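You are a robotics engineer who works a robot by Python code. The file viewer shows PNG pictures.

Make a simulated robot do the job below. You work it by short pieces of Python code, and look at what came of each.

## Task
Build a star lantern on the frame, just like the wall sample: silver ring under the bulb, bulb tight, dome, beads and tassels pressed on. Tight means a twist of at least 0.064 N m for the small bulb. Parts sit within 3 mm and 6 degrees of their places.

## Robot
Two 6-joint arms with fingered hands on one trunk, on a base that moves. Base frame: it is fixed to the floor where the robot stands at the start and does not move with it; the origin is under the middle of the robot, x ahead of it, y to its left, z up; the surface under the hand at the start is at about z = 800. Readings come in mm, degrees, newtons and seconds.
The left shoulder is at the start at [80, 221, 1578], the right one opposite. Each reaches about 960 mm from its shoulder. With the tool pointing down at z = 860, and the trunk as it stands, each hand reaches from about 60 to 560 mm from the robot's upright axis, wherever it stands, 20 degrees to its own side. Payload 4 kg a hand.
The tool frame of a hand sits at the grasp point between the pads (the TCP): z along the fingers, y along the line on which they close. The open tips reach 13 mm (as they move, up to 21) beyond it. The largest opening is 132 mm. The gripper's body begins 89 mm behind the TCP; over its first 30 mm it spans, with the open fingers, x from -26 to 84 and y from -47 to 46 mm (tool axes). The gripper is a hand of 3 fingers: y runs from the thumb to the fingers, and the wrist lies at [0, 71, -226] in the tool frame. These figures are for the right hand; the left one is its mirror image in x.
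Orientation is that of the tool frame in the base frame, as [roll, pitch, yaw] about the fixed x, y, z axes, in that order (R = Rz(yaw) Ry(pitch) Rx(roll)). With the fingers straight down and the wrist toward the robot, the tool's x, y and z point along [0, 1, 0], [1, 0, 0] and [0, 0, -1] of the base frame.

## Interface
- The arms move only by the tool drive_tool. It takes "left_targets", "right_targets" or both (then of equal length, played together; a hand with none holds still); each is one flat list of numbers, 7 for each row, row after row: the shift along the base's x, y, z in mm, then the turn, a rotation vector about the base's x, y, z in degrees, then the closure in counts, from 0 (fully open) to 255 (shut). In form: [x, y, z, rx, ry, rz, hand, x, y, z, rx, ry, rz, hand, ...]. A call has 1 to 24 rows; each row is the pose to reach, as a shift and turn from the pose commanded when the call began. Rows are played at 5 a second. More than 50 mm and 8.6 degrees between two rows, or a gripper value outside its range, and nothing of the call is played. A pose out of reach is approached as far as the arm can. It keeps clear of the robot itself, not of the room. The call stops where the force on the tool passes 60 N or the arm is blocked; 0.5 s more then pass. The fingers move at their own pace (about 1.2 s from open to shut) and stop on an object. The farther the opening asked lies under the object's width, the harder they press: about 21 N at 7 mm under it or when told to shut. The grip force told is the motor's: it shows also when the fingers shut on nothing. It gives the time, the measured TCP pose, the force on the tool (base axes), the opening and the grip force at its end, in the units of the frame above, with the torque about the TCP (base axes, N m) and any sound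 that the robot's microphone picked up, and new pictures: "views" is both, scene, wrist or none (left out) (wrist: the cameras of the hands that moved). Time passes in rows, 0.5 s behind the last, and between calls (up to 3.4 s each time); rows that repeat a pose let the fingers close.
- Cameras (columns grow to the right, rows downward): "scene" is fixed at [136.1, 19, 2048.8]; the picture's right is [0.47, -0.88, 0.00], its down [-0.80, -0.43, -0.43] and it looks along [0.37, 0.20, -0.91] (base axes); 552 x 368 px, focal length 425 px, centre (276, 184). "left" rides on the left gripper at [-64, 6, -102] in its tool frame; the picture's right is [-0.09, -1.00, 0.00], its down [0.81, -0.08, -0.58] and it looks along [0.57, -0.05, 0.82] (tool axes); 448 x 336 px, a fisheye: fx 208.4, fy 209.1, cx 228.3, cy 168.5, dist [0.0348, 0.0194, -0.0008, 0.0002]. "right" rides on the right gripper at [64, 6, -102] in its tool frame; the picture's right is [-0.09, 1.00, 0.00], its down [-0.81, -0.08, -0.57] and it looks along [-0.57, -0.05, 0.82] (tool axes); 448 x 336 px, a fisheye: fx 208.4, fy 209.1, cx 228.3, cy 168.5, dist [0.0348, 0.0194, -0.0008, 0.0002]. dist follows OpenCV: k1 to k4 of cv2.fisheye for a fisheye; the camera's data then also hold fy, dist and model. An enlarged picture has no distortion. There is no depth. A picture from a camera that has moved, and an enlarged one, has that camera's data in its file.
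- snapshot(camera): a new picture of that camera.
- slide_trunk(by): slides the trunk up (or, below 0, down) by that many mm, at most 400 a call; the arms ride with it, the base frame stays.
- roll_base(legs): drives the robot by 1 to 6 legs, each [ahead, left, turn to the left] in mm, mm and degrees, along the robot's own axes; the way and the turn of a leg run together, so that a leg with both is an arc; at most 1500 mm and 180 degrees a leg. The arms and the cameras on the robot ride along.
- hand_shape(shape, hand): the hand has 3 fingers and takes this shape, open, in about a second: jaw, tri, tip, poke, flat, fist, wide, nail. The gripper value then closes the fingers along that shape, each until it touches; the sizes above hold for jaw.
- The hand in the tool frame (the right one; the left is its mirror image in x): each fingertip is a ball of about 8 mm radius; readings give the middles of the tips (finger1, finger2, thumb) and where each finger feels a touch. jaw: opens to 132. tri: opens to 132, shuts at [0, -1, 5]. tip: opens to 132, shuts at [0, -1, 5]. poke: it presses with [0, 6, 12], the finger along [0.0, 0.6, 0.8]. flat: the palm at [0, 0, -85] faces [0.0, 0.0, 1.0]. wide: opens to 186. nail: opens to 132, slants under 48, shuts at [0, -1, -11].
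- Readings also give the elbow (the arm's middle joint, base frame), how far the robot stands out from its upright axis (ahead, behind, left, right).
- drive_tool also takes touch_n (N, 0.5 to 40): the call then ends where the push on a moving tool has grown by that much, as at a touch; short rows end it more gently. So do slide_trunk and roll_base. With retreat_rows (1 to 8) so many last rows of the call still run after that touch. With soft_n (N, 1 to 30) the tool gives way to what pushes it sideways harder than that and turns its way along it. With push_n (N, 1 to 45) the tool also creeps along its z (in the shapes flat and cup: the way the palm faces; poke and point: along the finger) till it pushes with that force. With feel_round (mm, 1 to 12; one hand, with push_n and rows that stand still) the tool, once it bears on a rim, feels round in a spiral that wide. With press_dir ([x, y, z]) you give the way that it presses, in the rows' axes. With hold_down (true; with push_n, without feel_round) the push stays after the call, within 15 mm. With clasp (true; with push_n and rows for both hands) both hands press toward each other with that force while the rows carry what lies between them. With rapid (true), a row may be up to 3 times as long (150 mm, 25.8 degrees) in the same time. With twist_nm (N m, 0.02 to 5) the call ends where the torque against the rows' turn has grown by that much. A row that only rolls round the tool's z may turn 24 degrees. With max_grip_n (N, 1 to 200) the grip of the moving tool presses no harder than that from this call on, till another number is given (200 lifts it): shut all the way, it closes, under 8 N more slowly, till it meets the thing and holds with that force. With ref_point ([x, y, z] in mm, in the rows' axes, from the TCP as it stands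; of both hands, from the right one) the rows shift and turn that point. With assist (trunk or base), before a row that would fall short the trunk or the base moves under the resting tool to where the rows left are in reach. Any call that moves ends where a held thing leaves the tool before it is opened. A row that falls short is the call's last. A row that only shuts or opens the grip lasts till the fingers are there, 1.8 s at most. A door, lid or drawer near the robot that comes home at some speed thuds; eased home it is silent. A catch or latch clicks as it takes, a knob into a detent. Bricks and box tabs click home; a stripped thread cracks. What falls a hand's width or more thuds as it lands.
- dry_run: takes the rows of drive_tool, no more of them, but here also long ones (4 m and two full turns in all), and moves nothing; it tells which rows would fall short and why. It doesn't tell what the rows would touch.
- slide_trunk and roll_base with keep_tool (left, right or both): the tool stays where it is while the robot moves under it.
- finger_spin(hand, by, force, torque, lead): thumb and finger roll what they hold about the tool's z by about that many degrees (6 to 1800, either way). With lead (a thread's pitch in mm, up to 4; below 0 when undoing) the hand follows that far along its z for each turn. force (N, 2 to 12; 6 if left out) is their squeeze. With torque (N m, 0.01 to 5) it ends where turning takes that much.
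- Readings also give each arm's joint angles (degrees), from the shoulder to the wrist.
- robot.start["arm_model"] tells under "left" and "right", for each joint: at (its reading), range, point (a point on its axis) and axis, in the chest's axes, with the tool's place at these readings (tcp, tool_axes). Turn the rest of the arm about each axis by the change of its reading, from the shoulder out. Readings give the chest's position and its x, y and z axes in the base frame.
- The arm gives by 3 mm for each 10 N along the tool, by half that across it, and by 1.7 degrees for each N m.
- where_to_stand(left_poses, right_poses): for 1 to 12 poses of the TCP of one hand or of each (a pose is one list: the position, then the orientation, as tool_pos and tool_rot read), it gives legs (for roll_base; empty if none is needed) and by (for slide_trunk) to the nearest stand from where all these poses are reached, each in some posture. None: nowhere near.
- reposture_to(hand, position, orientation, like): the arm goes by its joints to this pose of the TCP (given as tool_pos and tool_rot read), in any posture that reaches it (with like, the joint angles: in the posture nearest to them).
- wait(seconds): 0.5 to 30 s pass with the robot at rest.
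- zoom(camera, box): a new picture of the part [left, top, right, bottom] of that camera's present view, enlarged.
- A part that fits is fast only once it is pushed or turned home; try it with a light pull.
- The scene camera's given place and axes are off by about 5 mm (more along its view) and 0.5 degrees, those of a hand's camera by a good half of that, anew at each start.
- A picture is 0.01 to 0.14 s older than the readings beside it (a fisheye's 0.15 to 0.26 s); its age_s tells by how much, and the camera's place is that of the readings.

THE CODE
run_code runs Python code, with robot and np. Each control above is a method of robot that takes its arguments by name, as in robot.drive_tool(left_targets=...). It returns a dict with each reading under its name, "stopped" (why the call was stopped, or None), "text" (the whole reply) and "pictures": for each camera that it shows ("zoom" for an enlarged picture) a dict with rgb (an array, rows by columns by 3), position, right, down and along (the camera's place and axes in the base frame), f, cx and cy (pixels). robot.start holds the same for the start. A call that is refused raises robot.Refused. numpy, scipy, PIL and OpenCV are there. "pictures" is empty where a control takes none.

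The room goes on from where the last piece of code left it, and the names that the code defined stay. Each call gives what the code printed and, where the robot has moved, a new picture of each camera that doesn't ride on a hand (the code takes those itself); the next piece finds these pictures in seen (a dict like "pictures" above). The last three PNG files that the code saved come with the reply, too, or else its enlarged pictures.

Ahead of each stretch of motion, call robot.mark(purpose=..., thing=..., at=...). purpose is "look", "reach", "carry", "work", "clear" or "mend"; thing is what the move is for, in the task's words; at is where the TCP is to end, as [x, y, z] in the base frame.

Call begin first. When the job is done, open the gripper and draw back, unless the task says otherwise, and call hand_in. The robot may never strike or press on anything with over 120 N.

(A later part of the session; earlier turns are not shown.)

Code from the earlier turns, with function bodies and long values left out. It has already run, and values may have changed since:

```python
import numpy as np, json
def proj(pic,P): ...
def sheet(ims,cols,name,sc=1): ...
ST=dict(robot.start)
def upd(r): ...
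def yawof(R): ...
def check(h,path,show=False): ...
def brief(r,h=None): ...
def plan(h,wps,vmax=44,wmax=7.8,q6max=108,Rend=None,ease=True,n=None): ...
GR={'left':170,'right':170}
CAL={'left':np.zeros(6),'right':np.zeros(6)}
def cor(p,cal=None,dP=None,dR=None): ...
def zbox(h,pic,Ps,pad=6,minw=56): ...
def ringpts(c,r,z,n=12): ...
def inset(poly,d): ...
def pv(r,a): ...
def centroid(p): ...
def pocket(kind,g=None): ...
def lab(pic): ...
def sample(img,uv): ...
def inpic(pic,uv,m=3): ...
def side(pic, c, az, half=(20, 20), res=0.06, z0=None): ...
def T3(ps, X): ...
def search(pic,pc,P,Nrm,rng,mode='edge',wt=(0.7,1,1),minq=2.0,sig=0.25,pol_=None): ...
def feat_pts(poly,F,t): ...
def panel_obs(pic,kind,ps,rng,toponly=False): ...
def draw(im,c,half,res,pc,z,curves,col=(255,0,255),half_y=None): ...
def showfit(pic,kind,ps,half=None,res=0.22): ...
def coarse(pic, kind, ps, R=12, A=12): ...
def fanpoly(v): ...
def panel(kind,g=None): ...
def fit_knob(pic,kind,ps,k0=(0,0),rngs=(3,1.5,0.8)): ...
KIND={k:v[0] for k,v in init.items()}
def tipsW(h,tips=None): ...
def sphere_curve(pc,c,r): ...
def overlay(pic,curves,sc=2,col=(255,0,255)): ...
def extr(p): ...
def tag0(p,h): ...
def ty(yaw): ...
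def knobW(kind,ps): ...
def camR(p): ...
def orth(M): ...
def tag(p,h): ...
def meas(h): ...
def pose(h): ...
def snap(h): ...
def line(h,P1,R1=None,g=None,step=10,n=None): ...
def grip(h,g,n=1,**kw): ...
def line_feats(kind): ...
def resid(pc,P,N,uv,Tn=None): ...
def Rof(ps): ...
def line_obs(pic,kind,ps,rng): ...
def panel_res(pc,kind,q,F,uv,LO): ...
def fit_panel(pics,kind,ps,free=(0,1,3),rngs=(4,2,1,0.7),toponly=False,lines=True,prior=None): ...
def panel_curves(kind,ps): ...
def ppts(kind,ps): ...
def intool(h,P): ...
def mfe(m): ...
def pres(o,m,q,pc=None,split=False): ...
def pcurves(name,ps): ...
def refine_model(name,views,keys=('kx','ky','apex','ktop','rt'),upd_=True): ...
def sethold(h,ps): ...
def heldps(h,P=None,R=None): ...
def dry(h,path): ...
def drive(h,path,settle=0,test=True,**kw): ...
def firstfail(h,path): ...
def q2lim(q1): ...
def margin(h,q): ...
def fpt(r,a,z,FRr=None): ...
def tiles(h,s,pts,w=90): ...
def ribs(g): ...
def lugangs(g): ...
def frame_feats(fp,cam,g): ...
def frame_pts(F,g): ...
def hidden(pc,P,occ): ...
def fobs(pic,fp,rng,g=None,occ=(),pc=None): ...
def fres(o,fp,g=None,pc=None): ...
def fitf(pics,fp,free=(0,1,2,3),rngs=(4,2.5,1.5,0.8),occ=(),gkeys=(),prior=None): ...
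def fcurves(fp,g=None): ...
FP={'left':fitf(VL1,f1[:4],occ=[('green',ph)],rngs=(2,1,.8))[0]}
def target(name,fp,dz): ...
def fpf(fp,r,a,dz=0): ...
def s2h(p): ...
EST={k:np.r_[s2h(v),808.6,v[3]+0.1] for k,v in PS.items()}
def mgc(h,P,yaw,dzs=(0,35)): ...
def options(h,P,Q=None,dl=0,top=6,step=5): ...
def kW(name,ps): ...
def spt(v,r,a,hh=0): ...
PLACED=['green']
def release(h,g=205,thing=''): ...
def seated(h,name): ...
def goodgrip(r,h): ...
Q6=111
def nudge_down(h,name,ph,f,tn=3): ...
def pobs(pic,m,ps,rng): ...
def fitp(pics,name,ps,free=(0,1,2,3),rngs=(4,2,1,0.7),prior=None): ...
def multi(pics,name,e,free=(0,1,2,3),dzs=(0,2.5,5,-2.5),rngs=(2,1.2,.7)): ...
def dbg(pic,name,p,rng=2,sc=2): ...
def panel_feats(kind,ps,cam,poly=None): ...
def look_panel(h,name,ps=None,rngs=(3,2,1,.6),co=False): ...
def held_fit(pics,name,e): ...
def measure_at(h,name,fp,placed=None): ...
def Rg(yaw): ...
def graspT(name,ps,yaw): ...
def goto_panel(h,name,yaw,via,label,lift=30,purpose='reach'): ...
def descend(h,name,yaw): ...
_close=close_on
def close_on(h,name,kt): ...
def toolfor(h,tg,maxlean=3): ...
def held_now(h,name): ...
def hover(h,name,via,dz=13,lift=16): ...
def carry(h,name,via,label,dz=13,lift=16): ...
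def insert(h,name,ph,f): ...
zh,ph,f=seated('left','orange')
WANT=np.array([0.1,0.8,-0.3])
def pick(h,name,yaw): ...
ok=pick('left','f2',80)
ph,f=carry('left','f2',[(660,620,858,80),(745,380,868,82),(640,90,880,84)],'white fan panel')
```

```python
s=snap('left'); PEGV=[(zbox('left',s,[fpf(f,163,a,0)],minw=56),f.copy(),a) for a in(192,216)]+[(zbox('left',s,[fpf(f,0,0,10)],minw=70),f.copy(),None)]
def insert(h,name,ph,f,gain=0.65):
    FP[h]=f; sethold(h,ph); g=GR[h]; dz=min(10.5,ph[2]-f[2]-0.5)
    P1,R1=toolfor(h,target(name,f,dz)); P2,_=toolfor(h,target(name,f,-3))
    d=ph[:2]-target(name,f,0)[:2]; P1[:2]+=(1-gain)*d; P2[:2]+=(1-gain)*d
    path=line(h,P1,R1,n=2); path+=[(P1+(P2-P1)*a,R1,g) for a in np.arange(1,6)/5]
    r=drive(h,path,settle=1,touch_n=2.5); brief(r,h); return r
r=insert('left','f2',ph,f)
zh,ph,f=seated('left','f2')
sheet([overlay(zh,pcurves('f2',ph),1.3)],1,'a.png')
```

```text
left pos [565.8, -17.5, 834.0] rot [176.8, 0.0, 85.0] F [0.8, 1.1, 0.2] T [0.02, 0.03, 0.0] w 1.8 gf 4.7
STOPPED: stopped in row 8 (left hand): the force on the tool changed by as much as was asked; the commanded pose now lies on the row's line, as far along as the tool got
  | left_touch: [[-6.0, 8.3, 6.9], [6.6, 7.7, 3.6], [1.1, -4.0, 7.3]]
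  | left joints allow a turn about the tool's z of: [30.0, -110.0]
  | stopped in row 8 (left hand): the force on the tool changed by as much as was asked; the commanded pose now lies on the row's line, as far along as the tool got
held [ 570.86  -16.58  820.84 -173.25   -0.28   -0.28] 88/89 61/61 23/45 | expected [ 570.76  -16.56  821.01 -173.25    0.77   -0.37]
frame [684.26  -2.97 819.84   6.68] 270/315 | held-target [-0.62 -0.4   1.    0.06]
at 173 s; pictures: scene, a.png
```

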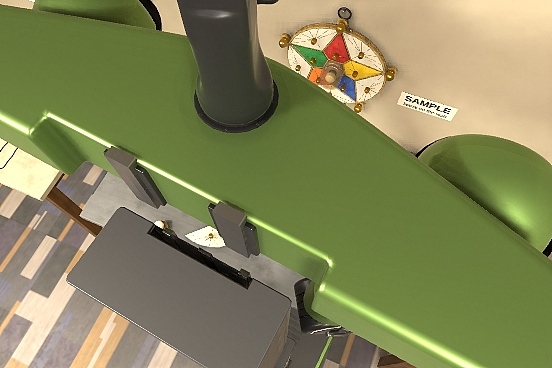

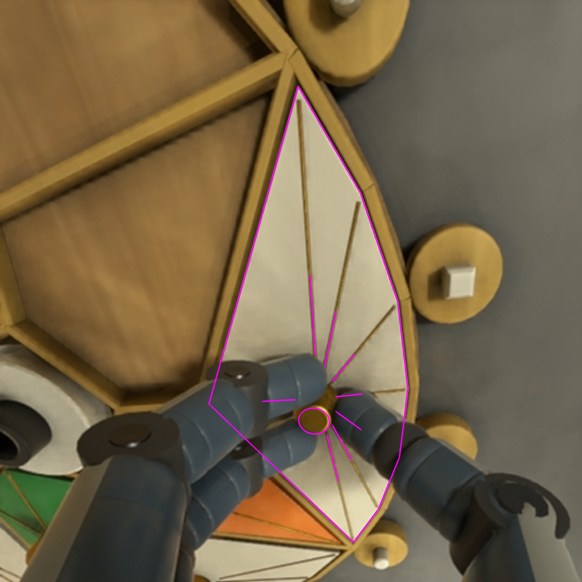

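```python
PLACED.append('f2')
c0=list(ST['chest position'])
for zc_ in(1490,1540,1583):
    ST['chest position']=[c0[0],c0[1],zc_]
    print(zc_,'bulb',options('left',[342,557,862]),'socket',options('left',[682,-5,870],top=8),'R',options('right',[342,557,862],top=3))
ST['chest position']=c0
for n in('blue','f1','f5'):
    tg=target(n,FP['right'],1); dl=(tg[3]-EST[n][3]+180)%360-180
    print(' ',n,round(dl),options('right',kW(n,EST[n])+[0,0,21],kW(n,tg)+[0,0,21],dl,top=8))
P,R=pose('left')
p=plan('left',[(P[0],P[1],P[2]+28,85,205),(640,110,885,80,200),(720,380,895,65,195),(640,620,915,60,190),(520,700,925,60,185)],q6max=Q6); print(check('left',p),dry('left',p))
```

```text
1490 bulb [(20, 75, -85), (17, 60, -96), (13, 45, -109), (12, 90, -75), (9, 30, -127), (7, 15, -153)] socket [(44, -95, -123), (43, -180, 126), (42, 175, 120), (36, -80, -109), (34, 160, 106), (29, -110, -140), (27, -65, -95), (27, -165, 143)] R [(20, 45, 112), (19, 30, 132), (14, 15, 155)]
1540 bulb [(24, 80, -76), (19, 65, -87), (16, 50, -99), (15, 95, -66), (13, 35, -115), (10, 20, -138)] socket [(44, 165, 105), (44, -85, -107), (37, -70, -94), (37, -180, 120), (36, -100, -123), (35, 150, 91), (29, -165, 138), (28, -55, -81)] R [(2, -5, -164)]
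1583 bulb [(26, 85, -69), (23, 70, -79), (21, 55, -90), (17, 100, -59), (17, 40, -104), (15, 25, -124)] socket [(39, 165, 98), (39, -80, -96), (34, 150, 84), (33, -65, -83), (32, -95, -111), (30, -180, 114), (26, 135, 72), (25, -50, -70)] R []
  blue -111 [(26, -60, 64, -71), (19, -75, 74, -61), (18, -45, 54, -82), (12, -90, 85, -50), (11, 95, -48, 82), (11, -30, 44, -94), (8, 80, -38, 94), (7, 110, -58, 72)]
  f1 58 [(15, -50, -104, 58), (13, 90, 59, -52), (13, -65, -89, 69), (13, -80, -76, 79), (13, -95, -63, 91), (10, -35, -122, 47), (7, 75, 72, -41), (4, -20, -147, 36)]
  f5 -130 [(33, -40, 81, -75), (26, -25, 68, -88), (26, -55, 94, -64), (19, 155, -62, 51), (19, -70, 109, -52), (17, -10, 56, -101), (14, -85, 129, -41), (13, 170, -74, 39)]
n=21 margin=5.0 maxdq=12.2 maxtilt=12 (True, 'every row is in reach')
at 173 s; pictures: scene
```

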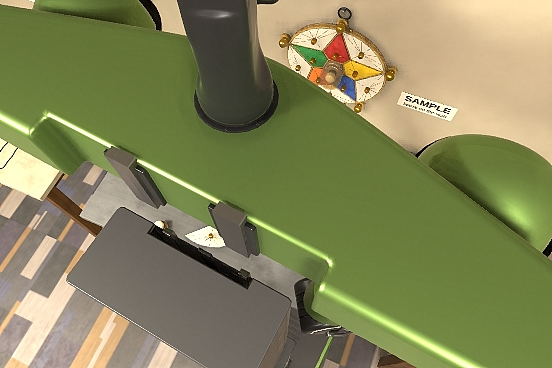

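```python
r=release('left',thing='white fan panel')
robot.mark(purpose='clear',thing='white fan panel',at=[520,700,925])
p=plan('left',[(P[0],P[1],P[2]+28,85,205),(640,110,885,80,200),(720,380,895,65,195),(640,620,915,60,190),(520,700,925,60,185)],q6max=Q6)
r=drive('left',p); brief(r,'left')
robot.mark(purpose='reach',thing='blue panel',at=[467,-281,831])
r=upd(robot.hand_shape(shape='tip',hand='right')); GR['right']=0
EST['blue'][2]=810
z,zk,p,q=goto_panel('right','blue',95,[],'blue panel',lift=0)
zt=zbox('right',snap('right'),tipsW('right'),pad=25)
sheet([overlay(z,pcurves('blue',p),1.3),overlay(zt,[sphere_curve(cor(zt),c,7.5) for c in tipsW('right')],1.3)],2,'a.png')
```

```text
left pos [519.6, 701.8, 920.6] rot [179.7, 0.1, 60.3] F [0.7, -0.1, -0.6] T [0.02, 0.01, 0.0] w 35.8 gf 0.0
  | left joints allow a turn about the tool's z of: [80.0, -40.0]
n=5 margin=1.4 maxdq=8.6 maxtilt=3
right pos [468.8, -280.7, 861.7] rot [176.7, 0.2, 95.1] F [-0.6, 0.6, -0.3] T [-0.02, 0.01, 0.0] w 30.2 gf 0.1
  | left_mean force: [-0.38, 0.02, 0.0]
  | right_mean force: [0.23, 0.09, -0.16]
  | right joints allow a turn about the tool's z of: [240.0, -70.0]
est [ 473.1 -283.2  810.   -26.4] seen [ 471.18 -281.94  807.14  -26.43] 80/84 65/65 38/47
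at 182 s; pictures: scene, a.png
```

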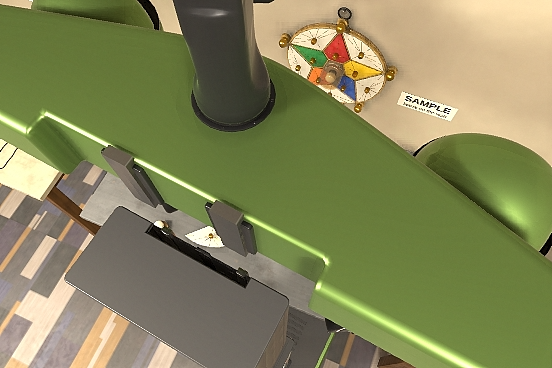

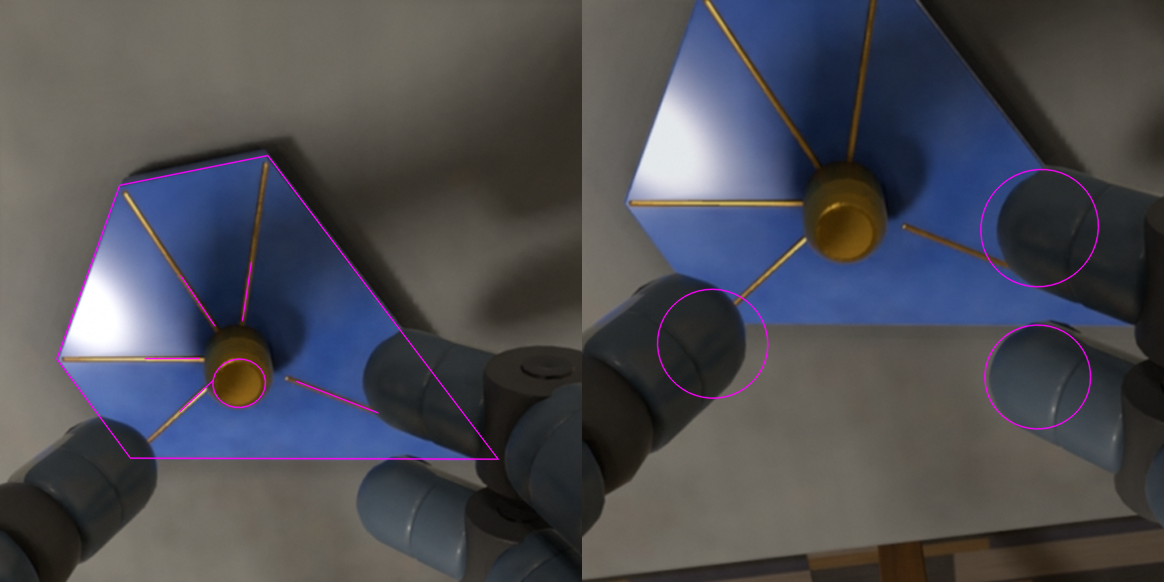

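```python
CAL['right']=np.array([0.7,-1.4,-2.0,0,0,0]); WANT=np.array([0.1,2.8,0.0])
z,zk,p,q=look_panel('right','blue'); EST['blue']=p; print(p,q)
ok=pick('right','blue',95); print(ok)
if ok: p,Pt=hover('right','blue',[(530,-290,856,65),(640,-200,866,22),(640,-85,880,-8)]); check('right',p,True)
```

```text
[ 471.05 -281.25  808.05  -26.4 ] 79/81 68/68 37/48
right pos [463.3, -279.9, 829.6] rot [176.7, 0.2, 95.2] F [-0.1, 0.2, 0.2] T [-0.01, 0.01, -0.02] w 26.5 gf 0.1
  | left_mean force: [0.43, 0.0, 0.36]
  | right_mean force: [-0.11, -0.13, -0.11]
  | right joints allow a turn about the tool's z of: [240.0, -90.0]
[ 471.69 -281.17  808.79  -26.4 ] 50/52 52/53 53/56 knob top in tool [ 0.55  3.04 -0.13]
right pos [461.9, -279.0, 830.0] rot [176.7, 0.2, 95.2] F [0.2, -0.7, 0.8] T [-0.03, 0.01, 0.0] w 2.1 gf 4.8
  | left_mean force: [0.23, -0.21, 0.21]
  | right_mean force: [-0.05, 0.14, 0.51]
  | right_touch: [[6.4, 7.3, 5.9], [-5.6, 7.7, 6.5], [-0.4, -4.8, 7.9]]
  | right joints allow a turn about the tool's z of: [240.0, -90.0]
[[12.4, 9.6, 6.1], [-12.2, 10.1, 4.9], [0.2, -9.7, 4.4]]
held [ 469.64 -281.54  808.85  -25.45    0.09   -0.12] 39/39 29/29 48/55 knob top in tool [ 0.16  2.36 -0.14]
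True
n=18 margin=4.4 maxdq=10.5 maxtilt=6 (True, 'every row is in reach')
[ 463.11 -279.74  847.31] yaw 95 tilt 3 g 251 [ 49.84 -14.11   0.    87.62 -29.55 -95.8  -51.78]
[ 478.8  -283.14  851.78] yaw 88 tilt 3 g 251 [  48.79  -11.51    0.     86.16  -26.35 -100.75  -45.44]
[ 494.66 -286.12  853.3 ] yaw 80 tilt 3 g 251 [  47.94   -8.95    0.     84.09  -22.71 -104.45  -38.49]
[ 510.69 -288.54  854.38] yaw 73 tilt 4 g 251 [  47.15   -6.84    0.     82.34  -18.64 -106.99  -31.01]
[ 526.92 -289.95  855.66] yaw 66 tilt 5 g 251 [  46.34   -5.39    0.     81.31  -14.2  -108.37  -23.14]
[ 545.66 -287.43  857.5 ] yaw 59 tilt 6 g 251 [  44.92   -4.15    0.     80.54   -9.09 -109.4   -14.59]
[ 568.73 -278.07  859.08] yaw 52 tilt 6 g 251 [  42.46   -2.61    0.     79.24   -2.98 -110.42   -4.88]
[ 592.87 -263.42  860.52] yaw 45 tilt 6 g 251 [  39.42   -1.31    0.     78.07    3.63 -110.58    5.51]
[ 614.88 -245.18  861.96] yaw 38 tilt 6 g 251 [  36.25   -0.52    0.     77.41   10.18 -109.71   15.99]
[ 631.43 -225.17  863.55] yaw 31 tilt 5 g 251 [  33.29   -0.07    0.     77.04   16.18 -108.45   26.19]
[ 639.56 -205.33  865.41] yaw 24 tilt 3 g 251 [  30.84   -0.13    0.     77.19   21.27 -107.26   35.9 ]
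[ 640.   -184.26  868.21] yaw 17 tilt 3 g 251 [  28.63   -1.93    0.     79.54   25.67 -105.06   45.22]
[ 640.   -158.21  872.45] yaw 10 tilt 3 g 251 [  25.47   -4.82    0.     83.35   29.76 -101.18   54.88]
[ 640.   -129.16  876.74] yaw 3 tilt 3 g 251 [ 21.34  -7.85   0.    87.16  33.19 -95.86  64.75]
[640.   -99.19 879.59] yaw -5 tilt 3 g 251 [ 16.39 -10.62   0.    90.29  35.64 -89.2   74.64]
[637.98 -69.69 879.42] yaw -12 tilt 3 g 251 [ 10.89 -13.19   0.    92.56  36.99 -81.32  84.33]
[632.81 -48.84 867.25] yaw -17 tilt 3 g 251 [  6.58 -14.67   0.    91.69  37.5  -73.79  90.11]
[632.81 -48.84 853.54] yaw -17 tilt 3 g 251 [  6.57 -13.93   0.    88.64  37.93 -71.97  88.64]
at 186 s; pictures: scene, a.png
```

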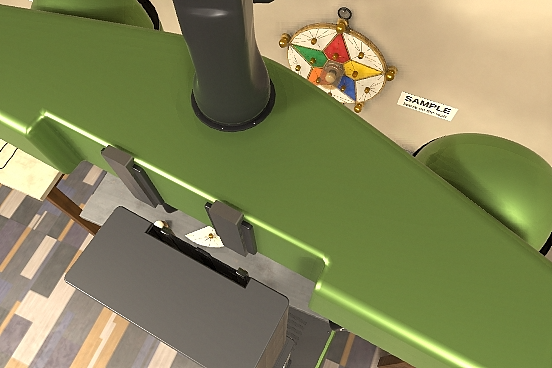

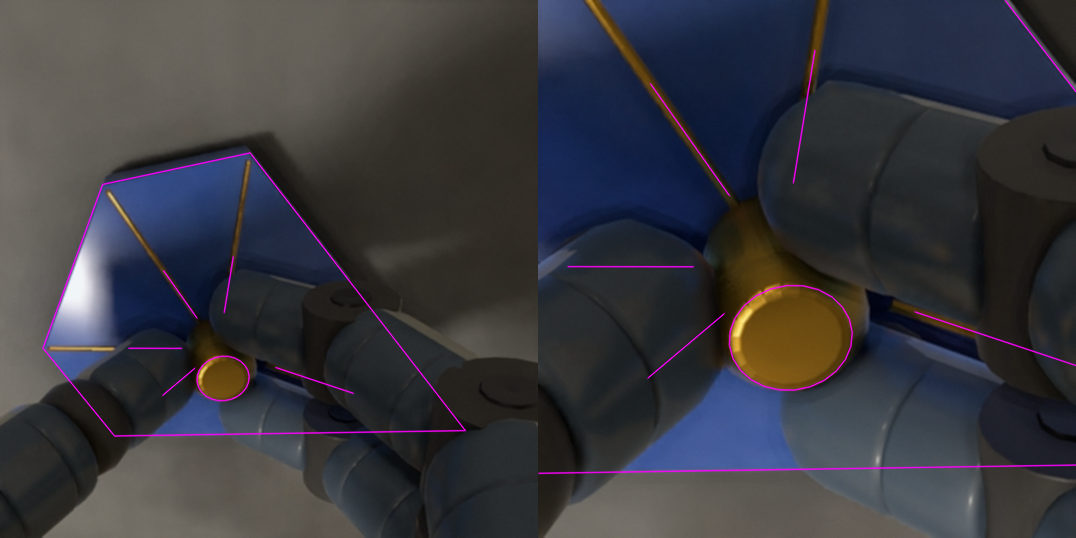

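```python
FP['right']=np.array([682,-4.5,817.5,6.75])
ph,f=carry('right','blue',[(530,-290,856,65),(640,-200,866,22),(640,-85,880,-8)],'blue panel')
```

```text
n=18 margin=4.4 maxdq=10.5 maxtilt=6 (True, 'every row is in reach')
right pos [635.7, -59.4, 873.8] rot [176.0, 0.2, -13.7] F [0.1, -0.3, 0.6] T [0.01, 0.02, 0.0] w 0.0 gf 4.5
STOPPED: stopped in row 19 (right hand): the held thing left the tool; the commanded pose is now the measured one
  | right joints allow a turn about the tool's z of: [60.0, -70.0]
  | stopped in row 19 (right hand): the held thing left the tool; the commanded pose is now the measured one
at 190 s; pictures: scene
```

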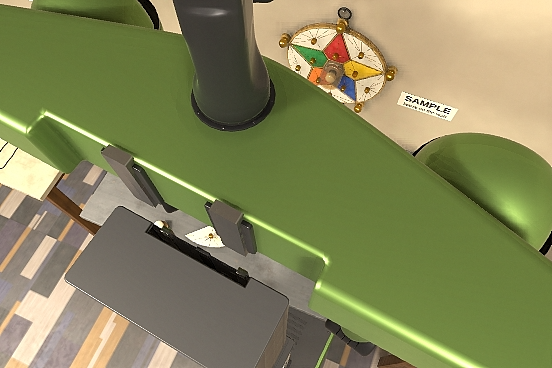

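```python
r=upd(robot.wait(seconds=0.5)); brief(r,'right'); print(r['right_fingertips'])
sR=snap('right'); P,R=pose('right'); zz=zbox('right',sR,ringpts(P+[0,-25,0],85,822))
sheet([overlay(sR,[],1.7),overlay(zz,[],1.5)],2,'a.png')
```

```text
right pos [635.8, -59.6, 874.1] rot [176.1, 0.3, -13.8] F [-0.3, 0.0, -0.1] T [-0.02, -0.03, -0.03] w 0.0 gf 4.5
  | left_mean force: [-0.07, -0.09, 0.33]
  | right_mean force: [-0.21, 0.0, 0.03]
[[12.2, 5.2, 4.4], [-11.9, 5.0, 3.5], [-0.2, -4.8, 2.8]]
at 191 s; pictures: scene, a.png
```

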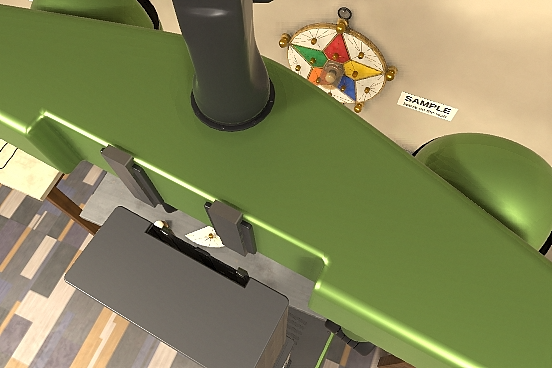

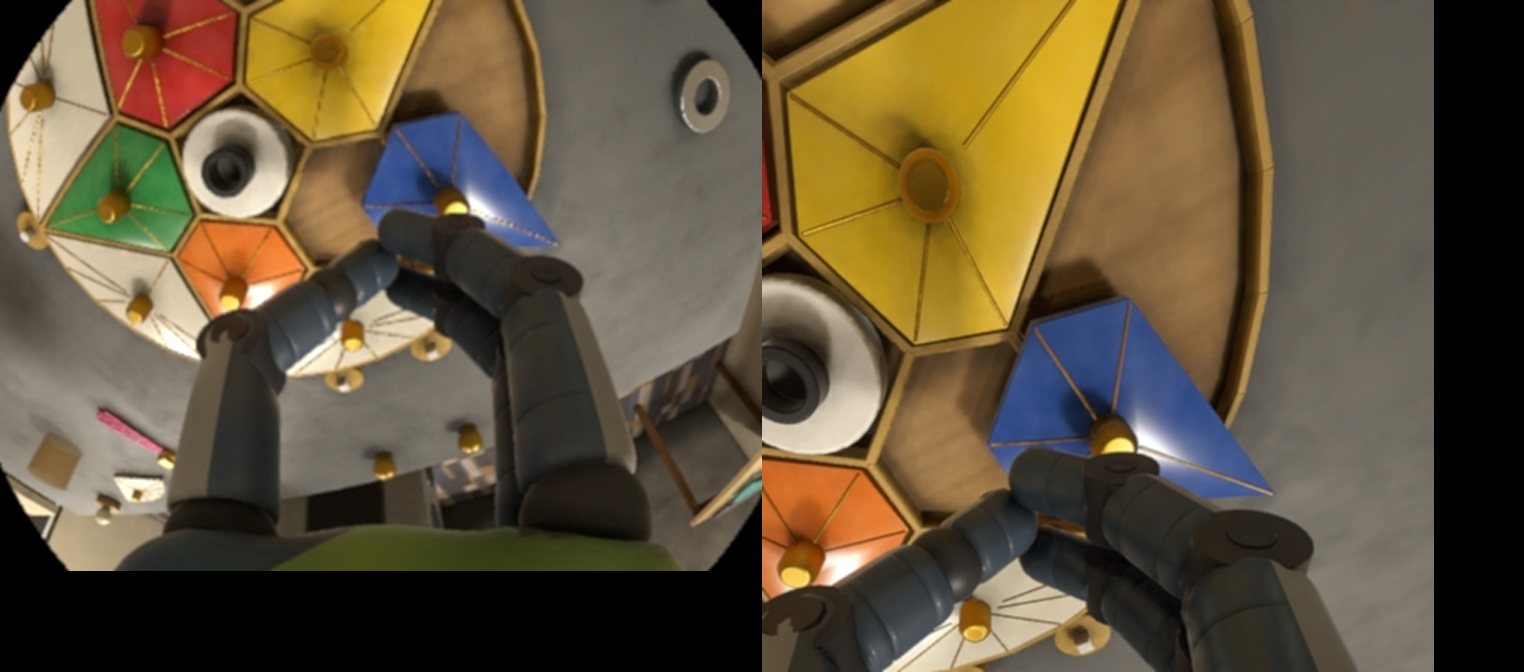

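```python
fp=FP['right']
V=tiles('right',sR,[fpf(fp,147,a) for a in range(0,360,24)]+[fpf(fp,69,a) for a in range(36,360,72)],100)[:12]
p0=coarse(zz,'kite',np.array([622,-97,824,-125.]),R=16,A=12); print(p0)
f,q2=fitf(V,fp[:4],occ=[(n,target(n,fp,1)) for n in PLACED]+[('blue',p0)],rngs=(5,4,2.5,1.5,.8)); print(f,q2); FP['right']=f
zb_=zbox('right',sR,ppts('kite',p0),pad=8)
p,q=fitp([zb_],'blue',p0,free=range(6),rngs=(5,4,3,2,1,.6)); print(p,q)
for n in PLACED:
    tg=target(n,f,1); uv=proj(cor(sR),ppts(KIND[n],tg))
    if (uv[:,1]>0).mean()<0.5: continue
    z_=zbox('right',sR,ppts(KIND[n],tg)); pp,qq=fitp([z_],n,tg,free=range(6),rngs=(1.5,1,.6)); print(n,pp-np.r_[tg,0,0],qq)
sheet([overlay(zb_,pcurves('blue',p)+fcurves(f),1.6)],1,'a.png')
```

```text
[ 632.  -92.  824. -131.]
[682.6   -2.18 816.85   6.72] 268/332
[ 630.68  -92.02  826.03 -131.32   -0.71   -0.  ] 67/67 36/36 3/9
green [ 0.18  1.85 -1.92  0.16  0.51  0.18] 82/91 41/45 18/24
f4 [ 1.12  0.92 -1.12  0.21  0.01  0.22] 132/132 45/57 14/24
f3 [ 0.11  1.64 -1.04  0.26  0.03 -0.36] 138/140 34/64 5/14
red [ 0.8  -0.15  0.91 -0.17 -0.67 -0.42] 82/96 44/45 21/28
yellow [-0.31  1.05  0.1   0.73 -0.45  0.34] 58/58 35/37 4/26
orange [ 0.64  0.96 -1.51  1.15  0.02 -0.07] 49/49 36/36 10/18
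f2 [-2.05  0.6  -2.13 -0.06  0.07  0.47] 35/35 38/38 17/25
at 191 s; pictures: a.png
```

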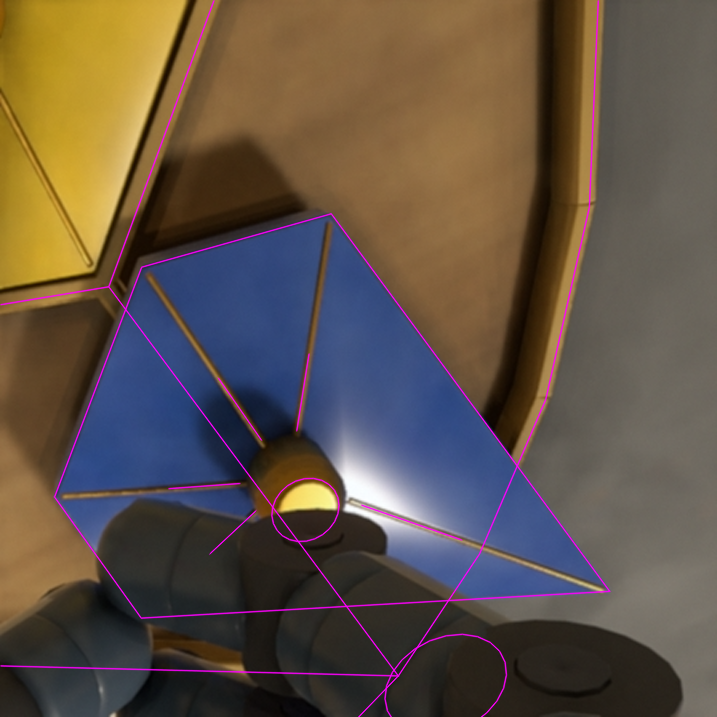

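```python
EST['blue']=p[:4].copy(); WANT=np.array([0.1,2.6,0.7]); GN=3.2
def close_on(h,name,kt): return _close(h,name,kt,want=WANT,gn=GN)
z,zk,p,q=goto_panel('right','blue',-12,[],'blue panel',lift=0,purpose='mend')
ok=pick('right','blue',-12); print(ok)
```

```text
n=2 margin=17.6 maxdq=3.1 maxtilt=4
right pos [633.8, -86.8, 876.9] rot [176.5, -0.2, -12.0] F [0.2, 0.4, 0.3] T [-0.01, -0.01, 0.02] w 29.6 gf 0.1
  | left_mean force: [0.01, -0.2, -0.02]
  | right_mean force: [-0.51, -0.34, -0.33]
  | right joints allow a turn about the tool's z of: [70.0, -70.0]
est [ 630.68  -92.02  826.03 -131.32] seen [ 629.83  -93.38  824.86 -131.35] 76/83 63/63 25/51
right pos [634.4, -87.2, 847.3] rot [176.7, 0.3, -12.1] F [-0.2, 0.2, -0.8] T [0.02, -0.04, -0.01] w 26.6 gf 0.1
  | left_mean force: [0.23, 0.04, -0.27]
  | right_mean force: [0.17, 0.34, -0.36]
  | right joints allow a turn about the tool's z of: [70.0, -270.0]
[ 631.72  -91.32  824.3  -131.52] 53/55 52/52 26/42 knob top in tool [-0.66  0.88  1.47]
right pos [634.3, -85.6, 844.5] rot [176.7, 0.3, -12.1] F [0.3, 0.4, 0.5] T [0.01, 0.05, -0.01] w 4.9 gf 3.0
  | left_mean force: [-0.21, -0.1, -0.22]
  | right_mean force: [-0.03, 0.43, 0.87]
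  | right_touch: [[5.6, 7.1, 5.7], [-6.5, 6.5, 5.1], [-0.2, -6.5, 7.3]]
  | right joints allow a turn about the tool's z of: [70.0, -270.0]
[[11.5, 10.7, 4.7], [-12.0, 10.0, 5.4], [0.3, -11.4, 3.6]]
held [ 631.04  -92.28  822.94 -130.33   -1.3    -0.37] 46/51 30/30 36/44 knob top in tool [ 0.3   2.   -0.79]
True
at 196 s; pictures: scene, a.png
```

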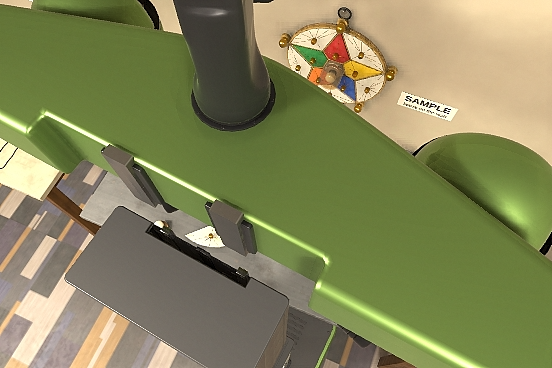

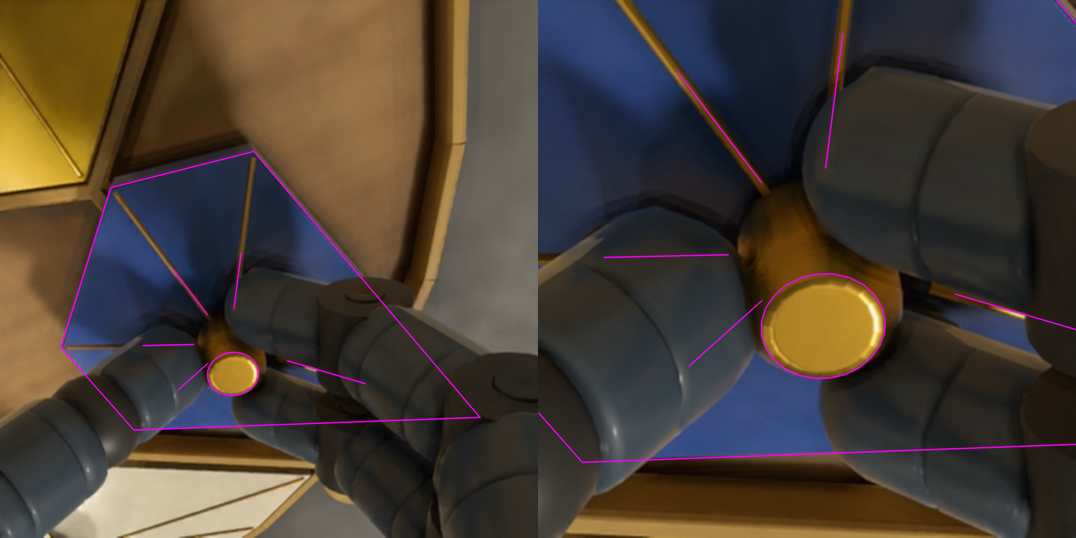

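```python
Pt,Rt=toolfor('right',target('blue',FP['right'],13.5)); P,R=pose('right'); g=GR['right']
robot.mark(purpose='carry',thing='blue panel',at=(Pt-[0,0,12]).tolist())
p=plan('right',[(P[0],P[1],P[2]+8,yawof(R),g),(*(P[:2]+Pt[:2])/2,Pt[2]+3,yawof(Rt),g),(*Pt,yawof(Rt),g)],Rend=Rt,vmax=12); print(check('right',p))
r=drive('right',p,settle=3); brief(r,'right')
s,zh,ph,f,V=measure_at('right','blue',FP['right'])
sheet([overlay(zh,pcurves('blue',ph)+fcurves(f),1.3)],1,'a.png')
```

```text
n=6 margin=19.4 maxdq=4.1 maxtilt=3
right pos [631.5, -44.1, 853.6] rot [176.7, -0.2, -18.9] F [-0.1, 0.3, -0.7] T [0.04, -0.02, 0.03] w 4.4 gf 2.8
  | left_mean force: [0.0, -0.32, -0.03]
  | right_mean force: [-0.38, 0.05, -0.02]
  | right_touch: [[5.9, 6.8, 4.2], [-6.3, 6.1, 5.2], [0.1, -4.7, 5.0]]
  | right joints allow a turn about the tool's z of: [60.0, -290.0]
held [ 628.59  -50.74  832.98 -136.92   -1.91   -0.45] 41/49 30/30 30/47 | expected [ 628.53  -50.51  833.01 -137.16   -1.38   -0.39]
frame [683.42  -2.39 816.81   6.93] 210/232 | held-target [-1.89  0.9  16.17  0.14]
at 197 s; pictures: scene, a.png
```

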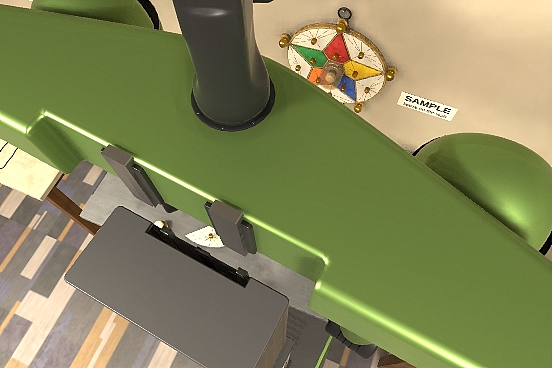

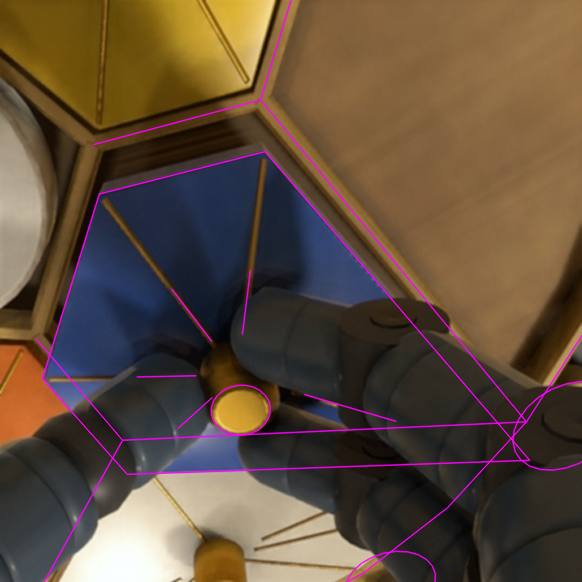

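```python
r=insert('right','blue',ph,f,gain=0.75)
zh,ph,f=seated('right','blue')
sheet([overlay(zh,pcurves('blue',ph),1.3)],1,'a.png')
```

```text
right pos [635.1, -45.1, 837.4] rot [177.6, 0.6, -18.9] F [-0.6, -0.7, -0.1] T [0.01, 0.02, -0.02] w 4.4 gf 3.4
STOPPED: stopped in row 8 (right hand): the force on the tool changed by as much as was asked; the commanded pose now lies on the row's line, as far along as the tool got
  | right_touch: [[6.1, 6.6, 5.5], [-6.1, 6.5, 4.5], [-0.6, -6.6, 7.9]]
  | right joints allow a turn about the tool's z of: [60.0, -290.0]
  | stopped in row 8 (right hand): the force on the tool changed by as much as was asked; the commanded pose now lies on the row's line, as far along as the tool got
held [ 632.01  -49.74  816.84 -137.27    0.2     0.2 ] 50/50 30/30 35/47 | expected [ 632.3   -49.88  817.09 -136.98   -0.84   -0.26]
frame [685.24  -1.44 817.25   6.86] 180/214 | held-target [-0.23  0.88 -0.41 -0.13]
at 200 s; pictures: scene, a.png
```

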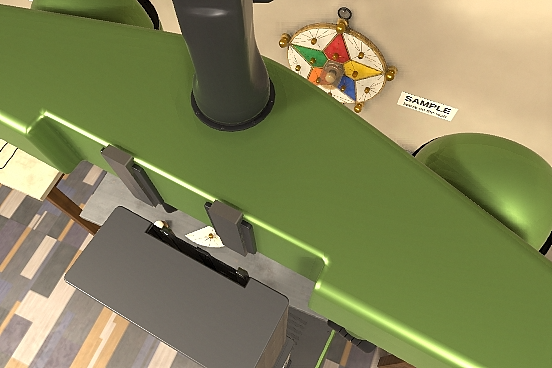

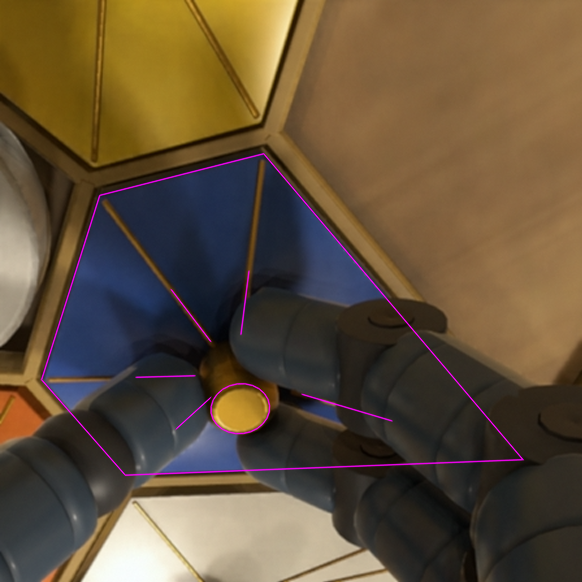

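```python
PLACED.append('blue'); FP['right']=np.array([683.7,-2.0,817.0,6.8]); GN=3.6
r=release('right',thing='blue panel')
EST['f1'][2]=809
z,zk,p,q=goto_panel('right','f1',88,[(590,70,885,15),(450,300,882,70)],'white fan panel')
ok=pick('right','f1',88); print(ok)
if ok: p,Pt=hover('right','f1',[(420,340,872,92),(600,130,876,110),(690,-50,880,136)]); check('right',p,True)
```

```text
n=16 margin=28.1 maxdq=12.5 maxtilt=3
right pos [388.0, 398.0, 857.2] rot [176.9, -0.1, 88.1] F [-0.2, 0.2, -0.2] T [-0.01, 0.0, -0.02] w 29.5 gf 0.0
  | left_mean force: [0.13, 0.25, -0.23]
  | right_mean force: [-0.17, 0.59, -0.31]
  | right joints allow a turn about the tool's z of: [80.0, -20.0]
est [388.34 397.27 809.   201.04] seen [386.22 394.74 808.21 201.02] 77/94 116/116 46/56
right pos [382.3, 395.1, 827.1] rot [176.4, -0.1, 88.0] F [-0.7, 0.5, 0.1] T [0.02, 0.03, 0.04] w 25.3 gf 0.1
  | left_mean force: [0.05, -0.16, 0.19]
  | right_mean force: [0.15, -0.02, -0.18]
  | right joints allow a turn about the tool's z of: [80.0, -20.0]
[385.27 395.   809.1  200.97] 67/85 90/92 30/53 knob top in tool [1.1  4.61 0.59]
right pos [384.0, 393.7, 826.8] rot [176.4, 0.0, 88.0] F [0.0, 0.0, 0.6] T [-0.01, -0.03, 0.0] w 3.0 gf 3.9
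  | left_mean force: [-0.02, 0.14, 0.13]
  | right_mean force: [0.3, -0.19, 0.47]
  | right_touch: [[6.2, 6.8, 5.6], [-5.8, 7.4, 5.1], [0.0, -4.2, 5.2]]
  | right joints allow a turn about the tool's z of: [80.0, -20.0]
[[12.3, 8.9, 5.4], [-11.4, 10.7, 4.9], [0.9, -11.1, 3.9]]
held [384.63 392.56 808.57 201.5   -0.74  -0.6 ] 87/87 61/62 34/46 knob top in tool [-0.5   2.    1.05]
True
n=22 margin=5.6 maxdq=11.5 maxtilt=11 (True, 'every row is in reach')
[383.56 393.09 845.13] yaw 88 tilt 4 g 251 [-79.07  21.26   0.    44.84  37.24 -76.06  68.34]
[397.68 371.93 862.89] yaw 90 tilt 4 g 251 [-76.83  15.8    0.    56.39  35.76 -83.11  69.16]
[415.04 346.82 871.17] yaw 91 tilt 4 g 251 [-73.9   11.78   0.    63.51  34.58 -88.35  67.19]
[434.31 321.74 872.75] yaw 93 tilt 3 g 251 [-70.48   8.84   0.    67.68  33.29 -92.31  63.55]
[454.94 297.69 873.51] yaw 95 tilt 3 g 251 [-66.67   6.55   0.    70.71  31.77 -95.91  59.28]
[476.35 274.33 874.04] yaw 97 tilt 3 g 251 [-62.57   4.79   0.    72.96  29.95 -99.29  54.51]
[498.13 251.3  874.42] yaw 99 tilt 3 g 251 [ -58.25    3.47    0.     74.6    27.78 -102.43   49.28]
[519.92 228.29 874.7 ] yaw 101 tilt 3 g 251 [ -53.76    2.39    0.     75.94   25.22 -105.2    43.51]
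[541.38 204.97 874.95] yaw 103 tilt 4 g 251 [ -49.16    1.11    0.     77.57   22.22 -107.17   37.03]
[562.17 181.05 875.21] yaw 105 tilt 6 g 251 [ -44.49   -0.48    0.     79.63   18.76 -108.16   29.91]
[581.84 156.21 875.54] yaw 107 tilt 8 g 251 [ -39.89   -1.93    0.     81.49   14.86 -108.67   22.58]
[599.89 130.17 876.  ] yaw 110 tilt 10 g 251 [ -35.41   -3.02    0.     82.92   10.56 -109.05   15.19]
[617.43 103.77 876.63] yaw 113 tilt 11 g 251 [ -31.1    -3.57    0.     83.74    5.85 -109.29    7.64]
[635.29  77.6  877.38] yaw 117 tilt 11 g 251 [ -26.98   -3.37    0.     83.73    0.82 -109.45   -0.08]
[652.57  51.05 878.16] yaw 121 tilt 11 g 251 [ -23.01   -2.69    0.     83.12   -4.39 -109.34   -7.98]
[668.35  23.58 878.91] yaw 125 tilt 10 g 251 [ -19.13   -1.65    0.     82.04   -9.65 -108.98  -16.14]
[681.26  -5.34 879.55] yaw 129 tilt 9 g 251 [ -15.22   -0.41    0.     80.61  -14.86 -108.38  -24.68]
[689.04 -35.99 879.95] yaw 134 tilt 7 g 251 [ -11.2     0.64    0.     79.25  -19.83 -107.43  -33.62]
[686.04 -67.09 879.46] yaw 138 tilt 5 g 251 [  -7.19    0.28    0.     79.32  -24.18 -105.81  -42.33]
[671.92 -95.28 876.66] yaw 143 tilt 4 g 251 [  -3.46   -2.01    0.     81.22  -27.59 -102.97  -49.69]
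[ 659.99 -113.96  861.89] yaw 145 tilt 4 g 251 [ -0.73  -3.19   0.    79.84 -29.43 -98.63 -53.46]
[ 659.99 -113.96  847.63] yaw 145 tilt 4 g 251 [ -0.73  -2.34   0.    76.39 -29.26 -96.38 -52.18]
at 210 s; pictures: scene, a.png
```

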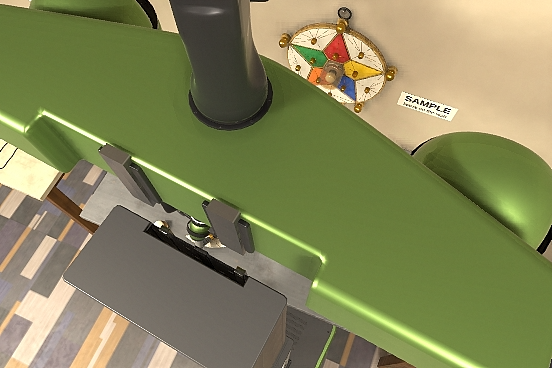

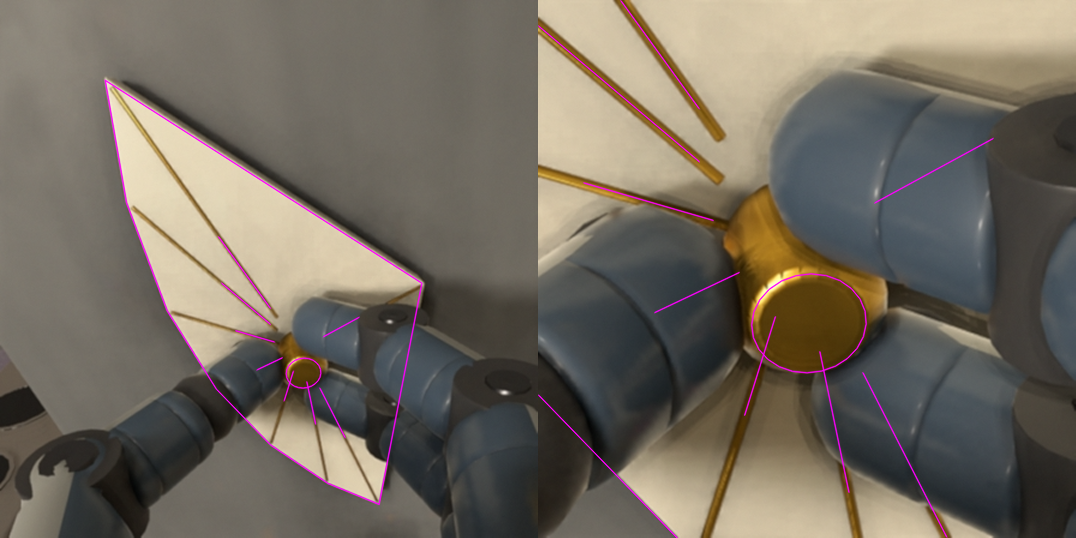

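```python
via=[(435,345,868,100),(600,235,868,138),(690,30,883,145)]
p,Pt=hover('right','f1',via)
ph,f=carry('right','f1',via,'white fan panel')
```

```text
n=23 margin=4.3 maxdq=9.5 maxtilt=5 (True, 'every row is in reach')
n=23 margin=4.3 maxdq=9.5 maxtilt=5 (True, 'every row is in reach')
right pos [659.5, -112.9, 846.4] rot [176.4, 0.0, 145.4] F [0.3, 0.0, 0.2] T [-0.01, 0.03, -0.01] w 2.8 gf 3.3
  | left_mean force: [-0.06, 0.19, 0.14]
  | right_mean force: [-0.02, -0.18, -0.7]
  | right_touch: [[5.8, 5.6, 5.0], [-6.9, 7.3, 5.3], [-1.5, -3.0, 4.3]]
  | right joints allow a turn about the tool's z of: [240.0, -110.0]
held [ 661.32 -111.71  830.39 -101.88    0.83   -1.8 ] 80/83 65/66 33/50 | expected [ 661.4  -112.55  828.83 -101.06    0.02   -1.17]
frame [680.09  -3.48 816.44   7.2 ] 195/217 | held-target [ 2.5   3.31 13.95 -1.08]
at 216 s; pictures: scene, a.png
```

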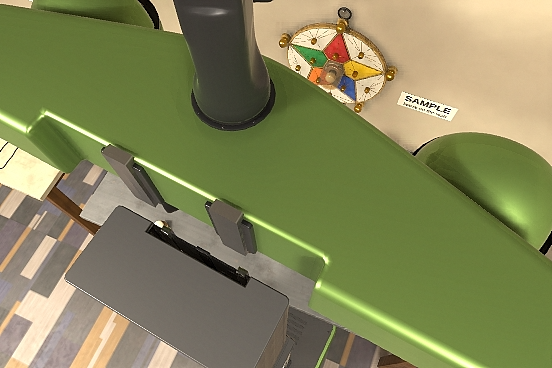

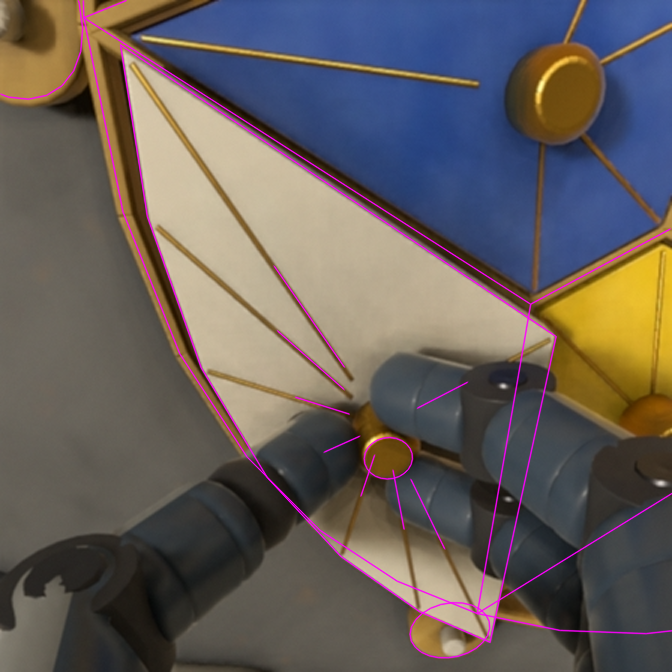

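```python
r=insert('right','f1',ph,f,gain=0.8)
zh,ph,f=seated('right','f1')
sheet([overlay(zh,pcurves('f1',ph),1.3)],1,'a.png')
```

```text
right pos [658.7, -117.3, 833.7] rot [176.8, -0.3, 145.9] F [0.2, 0.9, 2.4] T [0.01, 0.0, -0.03] w 2.5 gf 3.7
STOPPED: stopped in row 8 (right hand): the force on the tool changed by as much as was asked; the commanded pose now lies on the row's line, as far along as the tool got
  | right_touch: [[6.3, 7.4, 5.2], [-6.0, 7.3, 5.2], [1.3, -5.4, 7.2]]
  | right joints allow a turn about the tool's z of: [240.0, -100.0]
  | stopped in row 8 (right hand): the force on the tool changed by as much as was asked; the commanded pose now lies on the row's line, as far along as the tool got
held [ 660.13 -116.19  816.81 -100.91   -0.17   -0.57] 83/83 62/66 33/43 | expected [ 659.78 -115.64  818.08 -101.19    0.56   -1.28]
frame [681.38  -4.05 817.99   6.76] 255/296 | held-target [ 0.87 -0.76 -1.19  0.33]
at 218 s; pictures: scene, a.png
```

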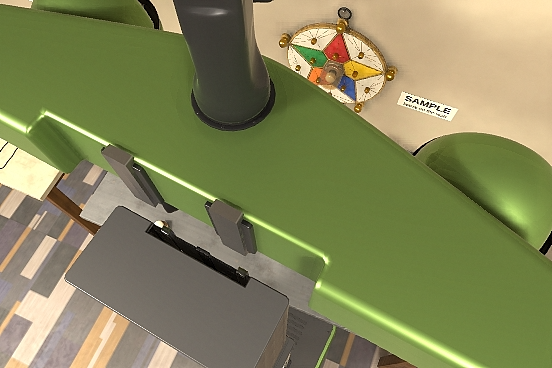

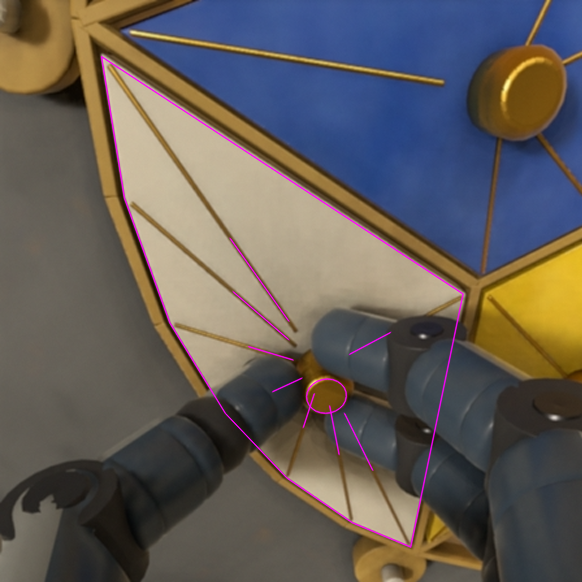

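```python
PLACED.append('f1'); FP['right']=np.array([682.5,-2.8,817.3,6.8])
r=release('right',thing='white fan panel')
EST['f5'][2]=809
z,zk,p,q=goto_panel('right','f5',155,[(715,-175,875,150)],'white fan panel')
ok=pick('right','f5',155); print(ok)
via=[(760,-225,856,125),(745,-180,868,80),(765,-100,878,42)]
if ok: p,Pt=hover('right','f5',via)
```

```text
n=6 margin=16.9 maxdq=10.7 maxtilt=3
right pos [781.6, -239.2, 853.7] rot [176.5, -0.1, 154.7] F [0.0, -0.7, -0.3] T [-0.01, 0.02, 0.0] w 29.0 gf 0.0
  | left_mean force: [-0.07, 0.03, -0.06]
  | right_mean force: [0.15, -0.32, -0.06]
  | right joints allow a turn about the tool's z of: [50.0, -80.0]
est [ 781.54 -237.11  809.    100.75] seen [ 780.92 -231.79  808.37  100.69] 80/80 83/83 35/46
right pos [776.2, -235.7, 827.0] rot [176.4, 0.0, 155.1] F [-0.1, -0.3, 0.0] T [-0.02, 0.02, 0.02] w 25.7 gf 0.1
  | left_mean force: [-0.27, -0.08, 0.18]
  | right_mean force: [-0.1, 0.06, -0.52]
  | right joints allow a turn about the tool's z of: [20.0, -80.0]
[ 779.45 -232.44  808.73  100.49] 63/72 60/60 27/47 knob top in tool [-1.33  2.98  1.4 ]
right pos [778.4, -236.0, 826.8] rot [176.4, 0.0, 155.1] F [0.7, -0.6, 0.2] T [0.0, 0.04, -0.01] w 2.0 gf 3.1
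  | left_mean force: [-0.02, 0.02, 0.02]
  | right_mean force: [-0.03, 0.13, 0.36]
  | right_touch: [[5.5, 6.0, 4.9], [-6.9, 6.6, 5.1], [-1.0, -4.2, 4.4]]
  | right joints allow a turn about the tool's z of: [20.0, -80.0]
[[12.1, 7.9, 5.8], [-12.1, 10.7, 6.7], [-0.1, -10.8, 3.9]]
held [ 780.09 -233.97  809.67  100.49   -0.73   -0.19] 60/66 36/36 29/47 knob top in tool [-0.89  2.22  0.65]
True
n=20 margin=4.9 maxdq=8.6 maxtilt=4 (True, 'every row is in reach')
at 226 s; pictures: scene, a.png
```

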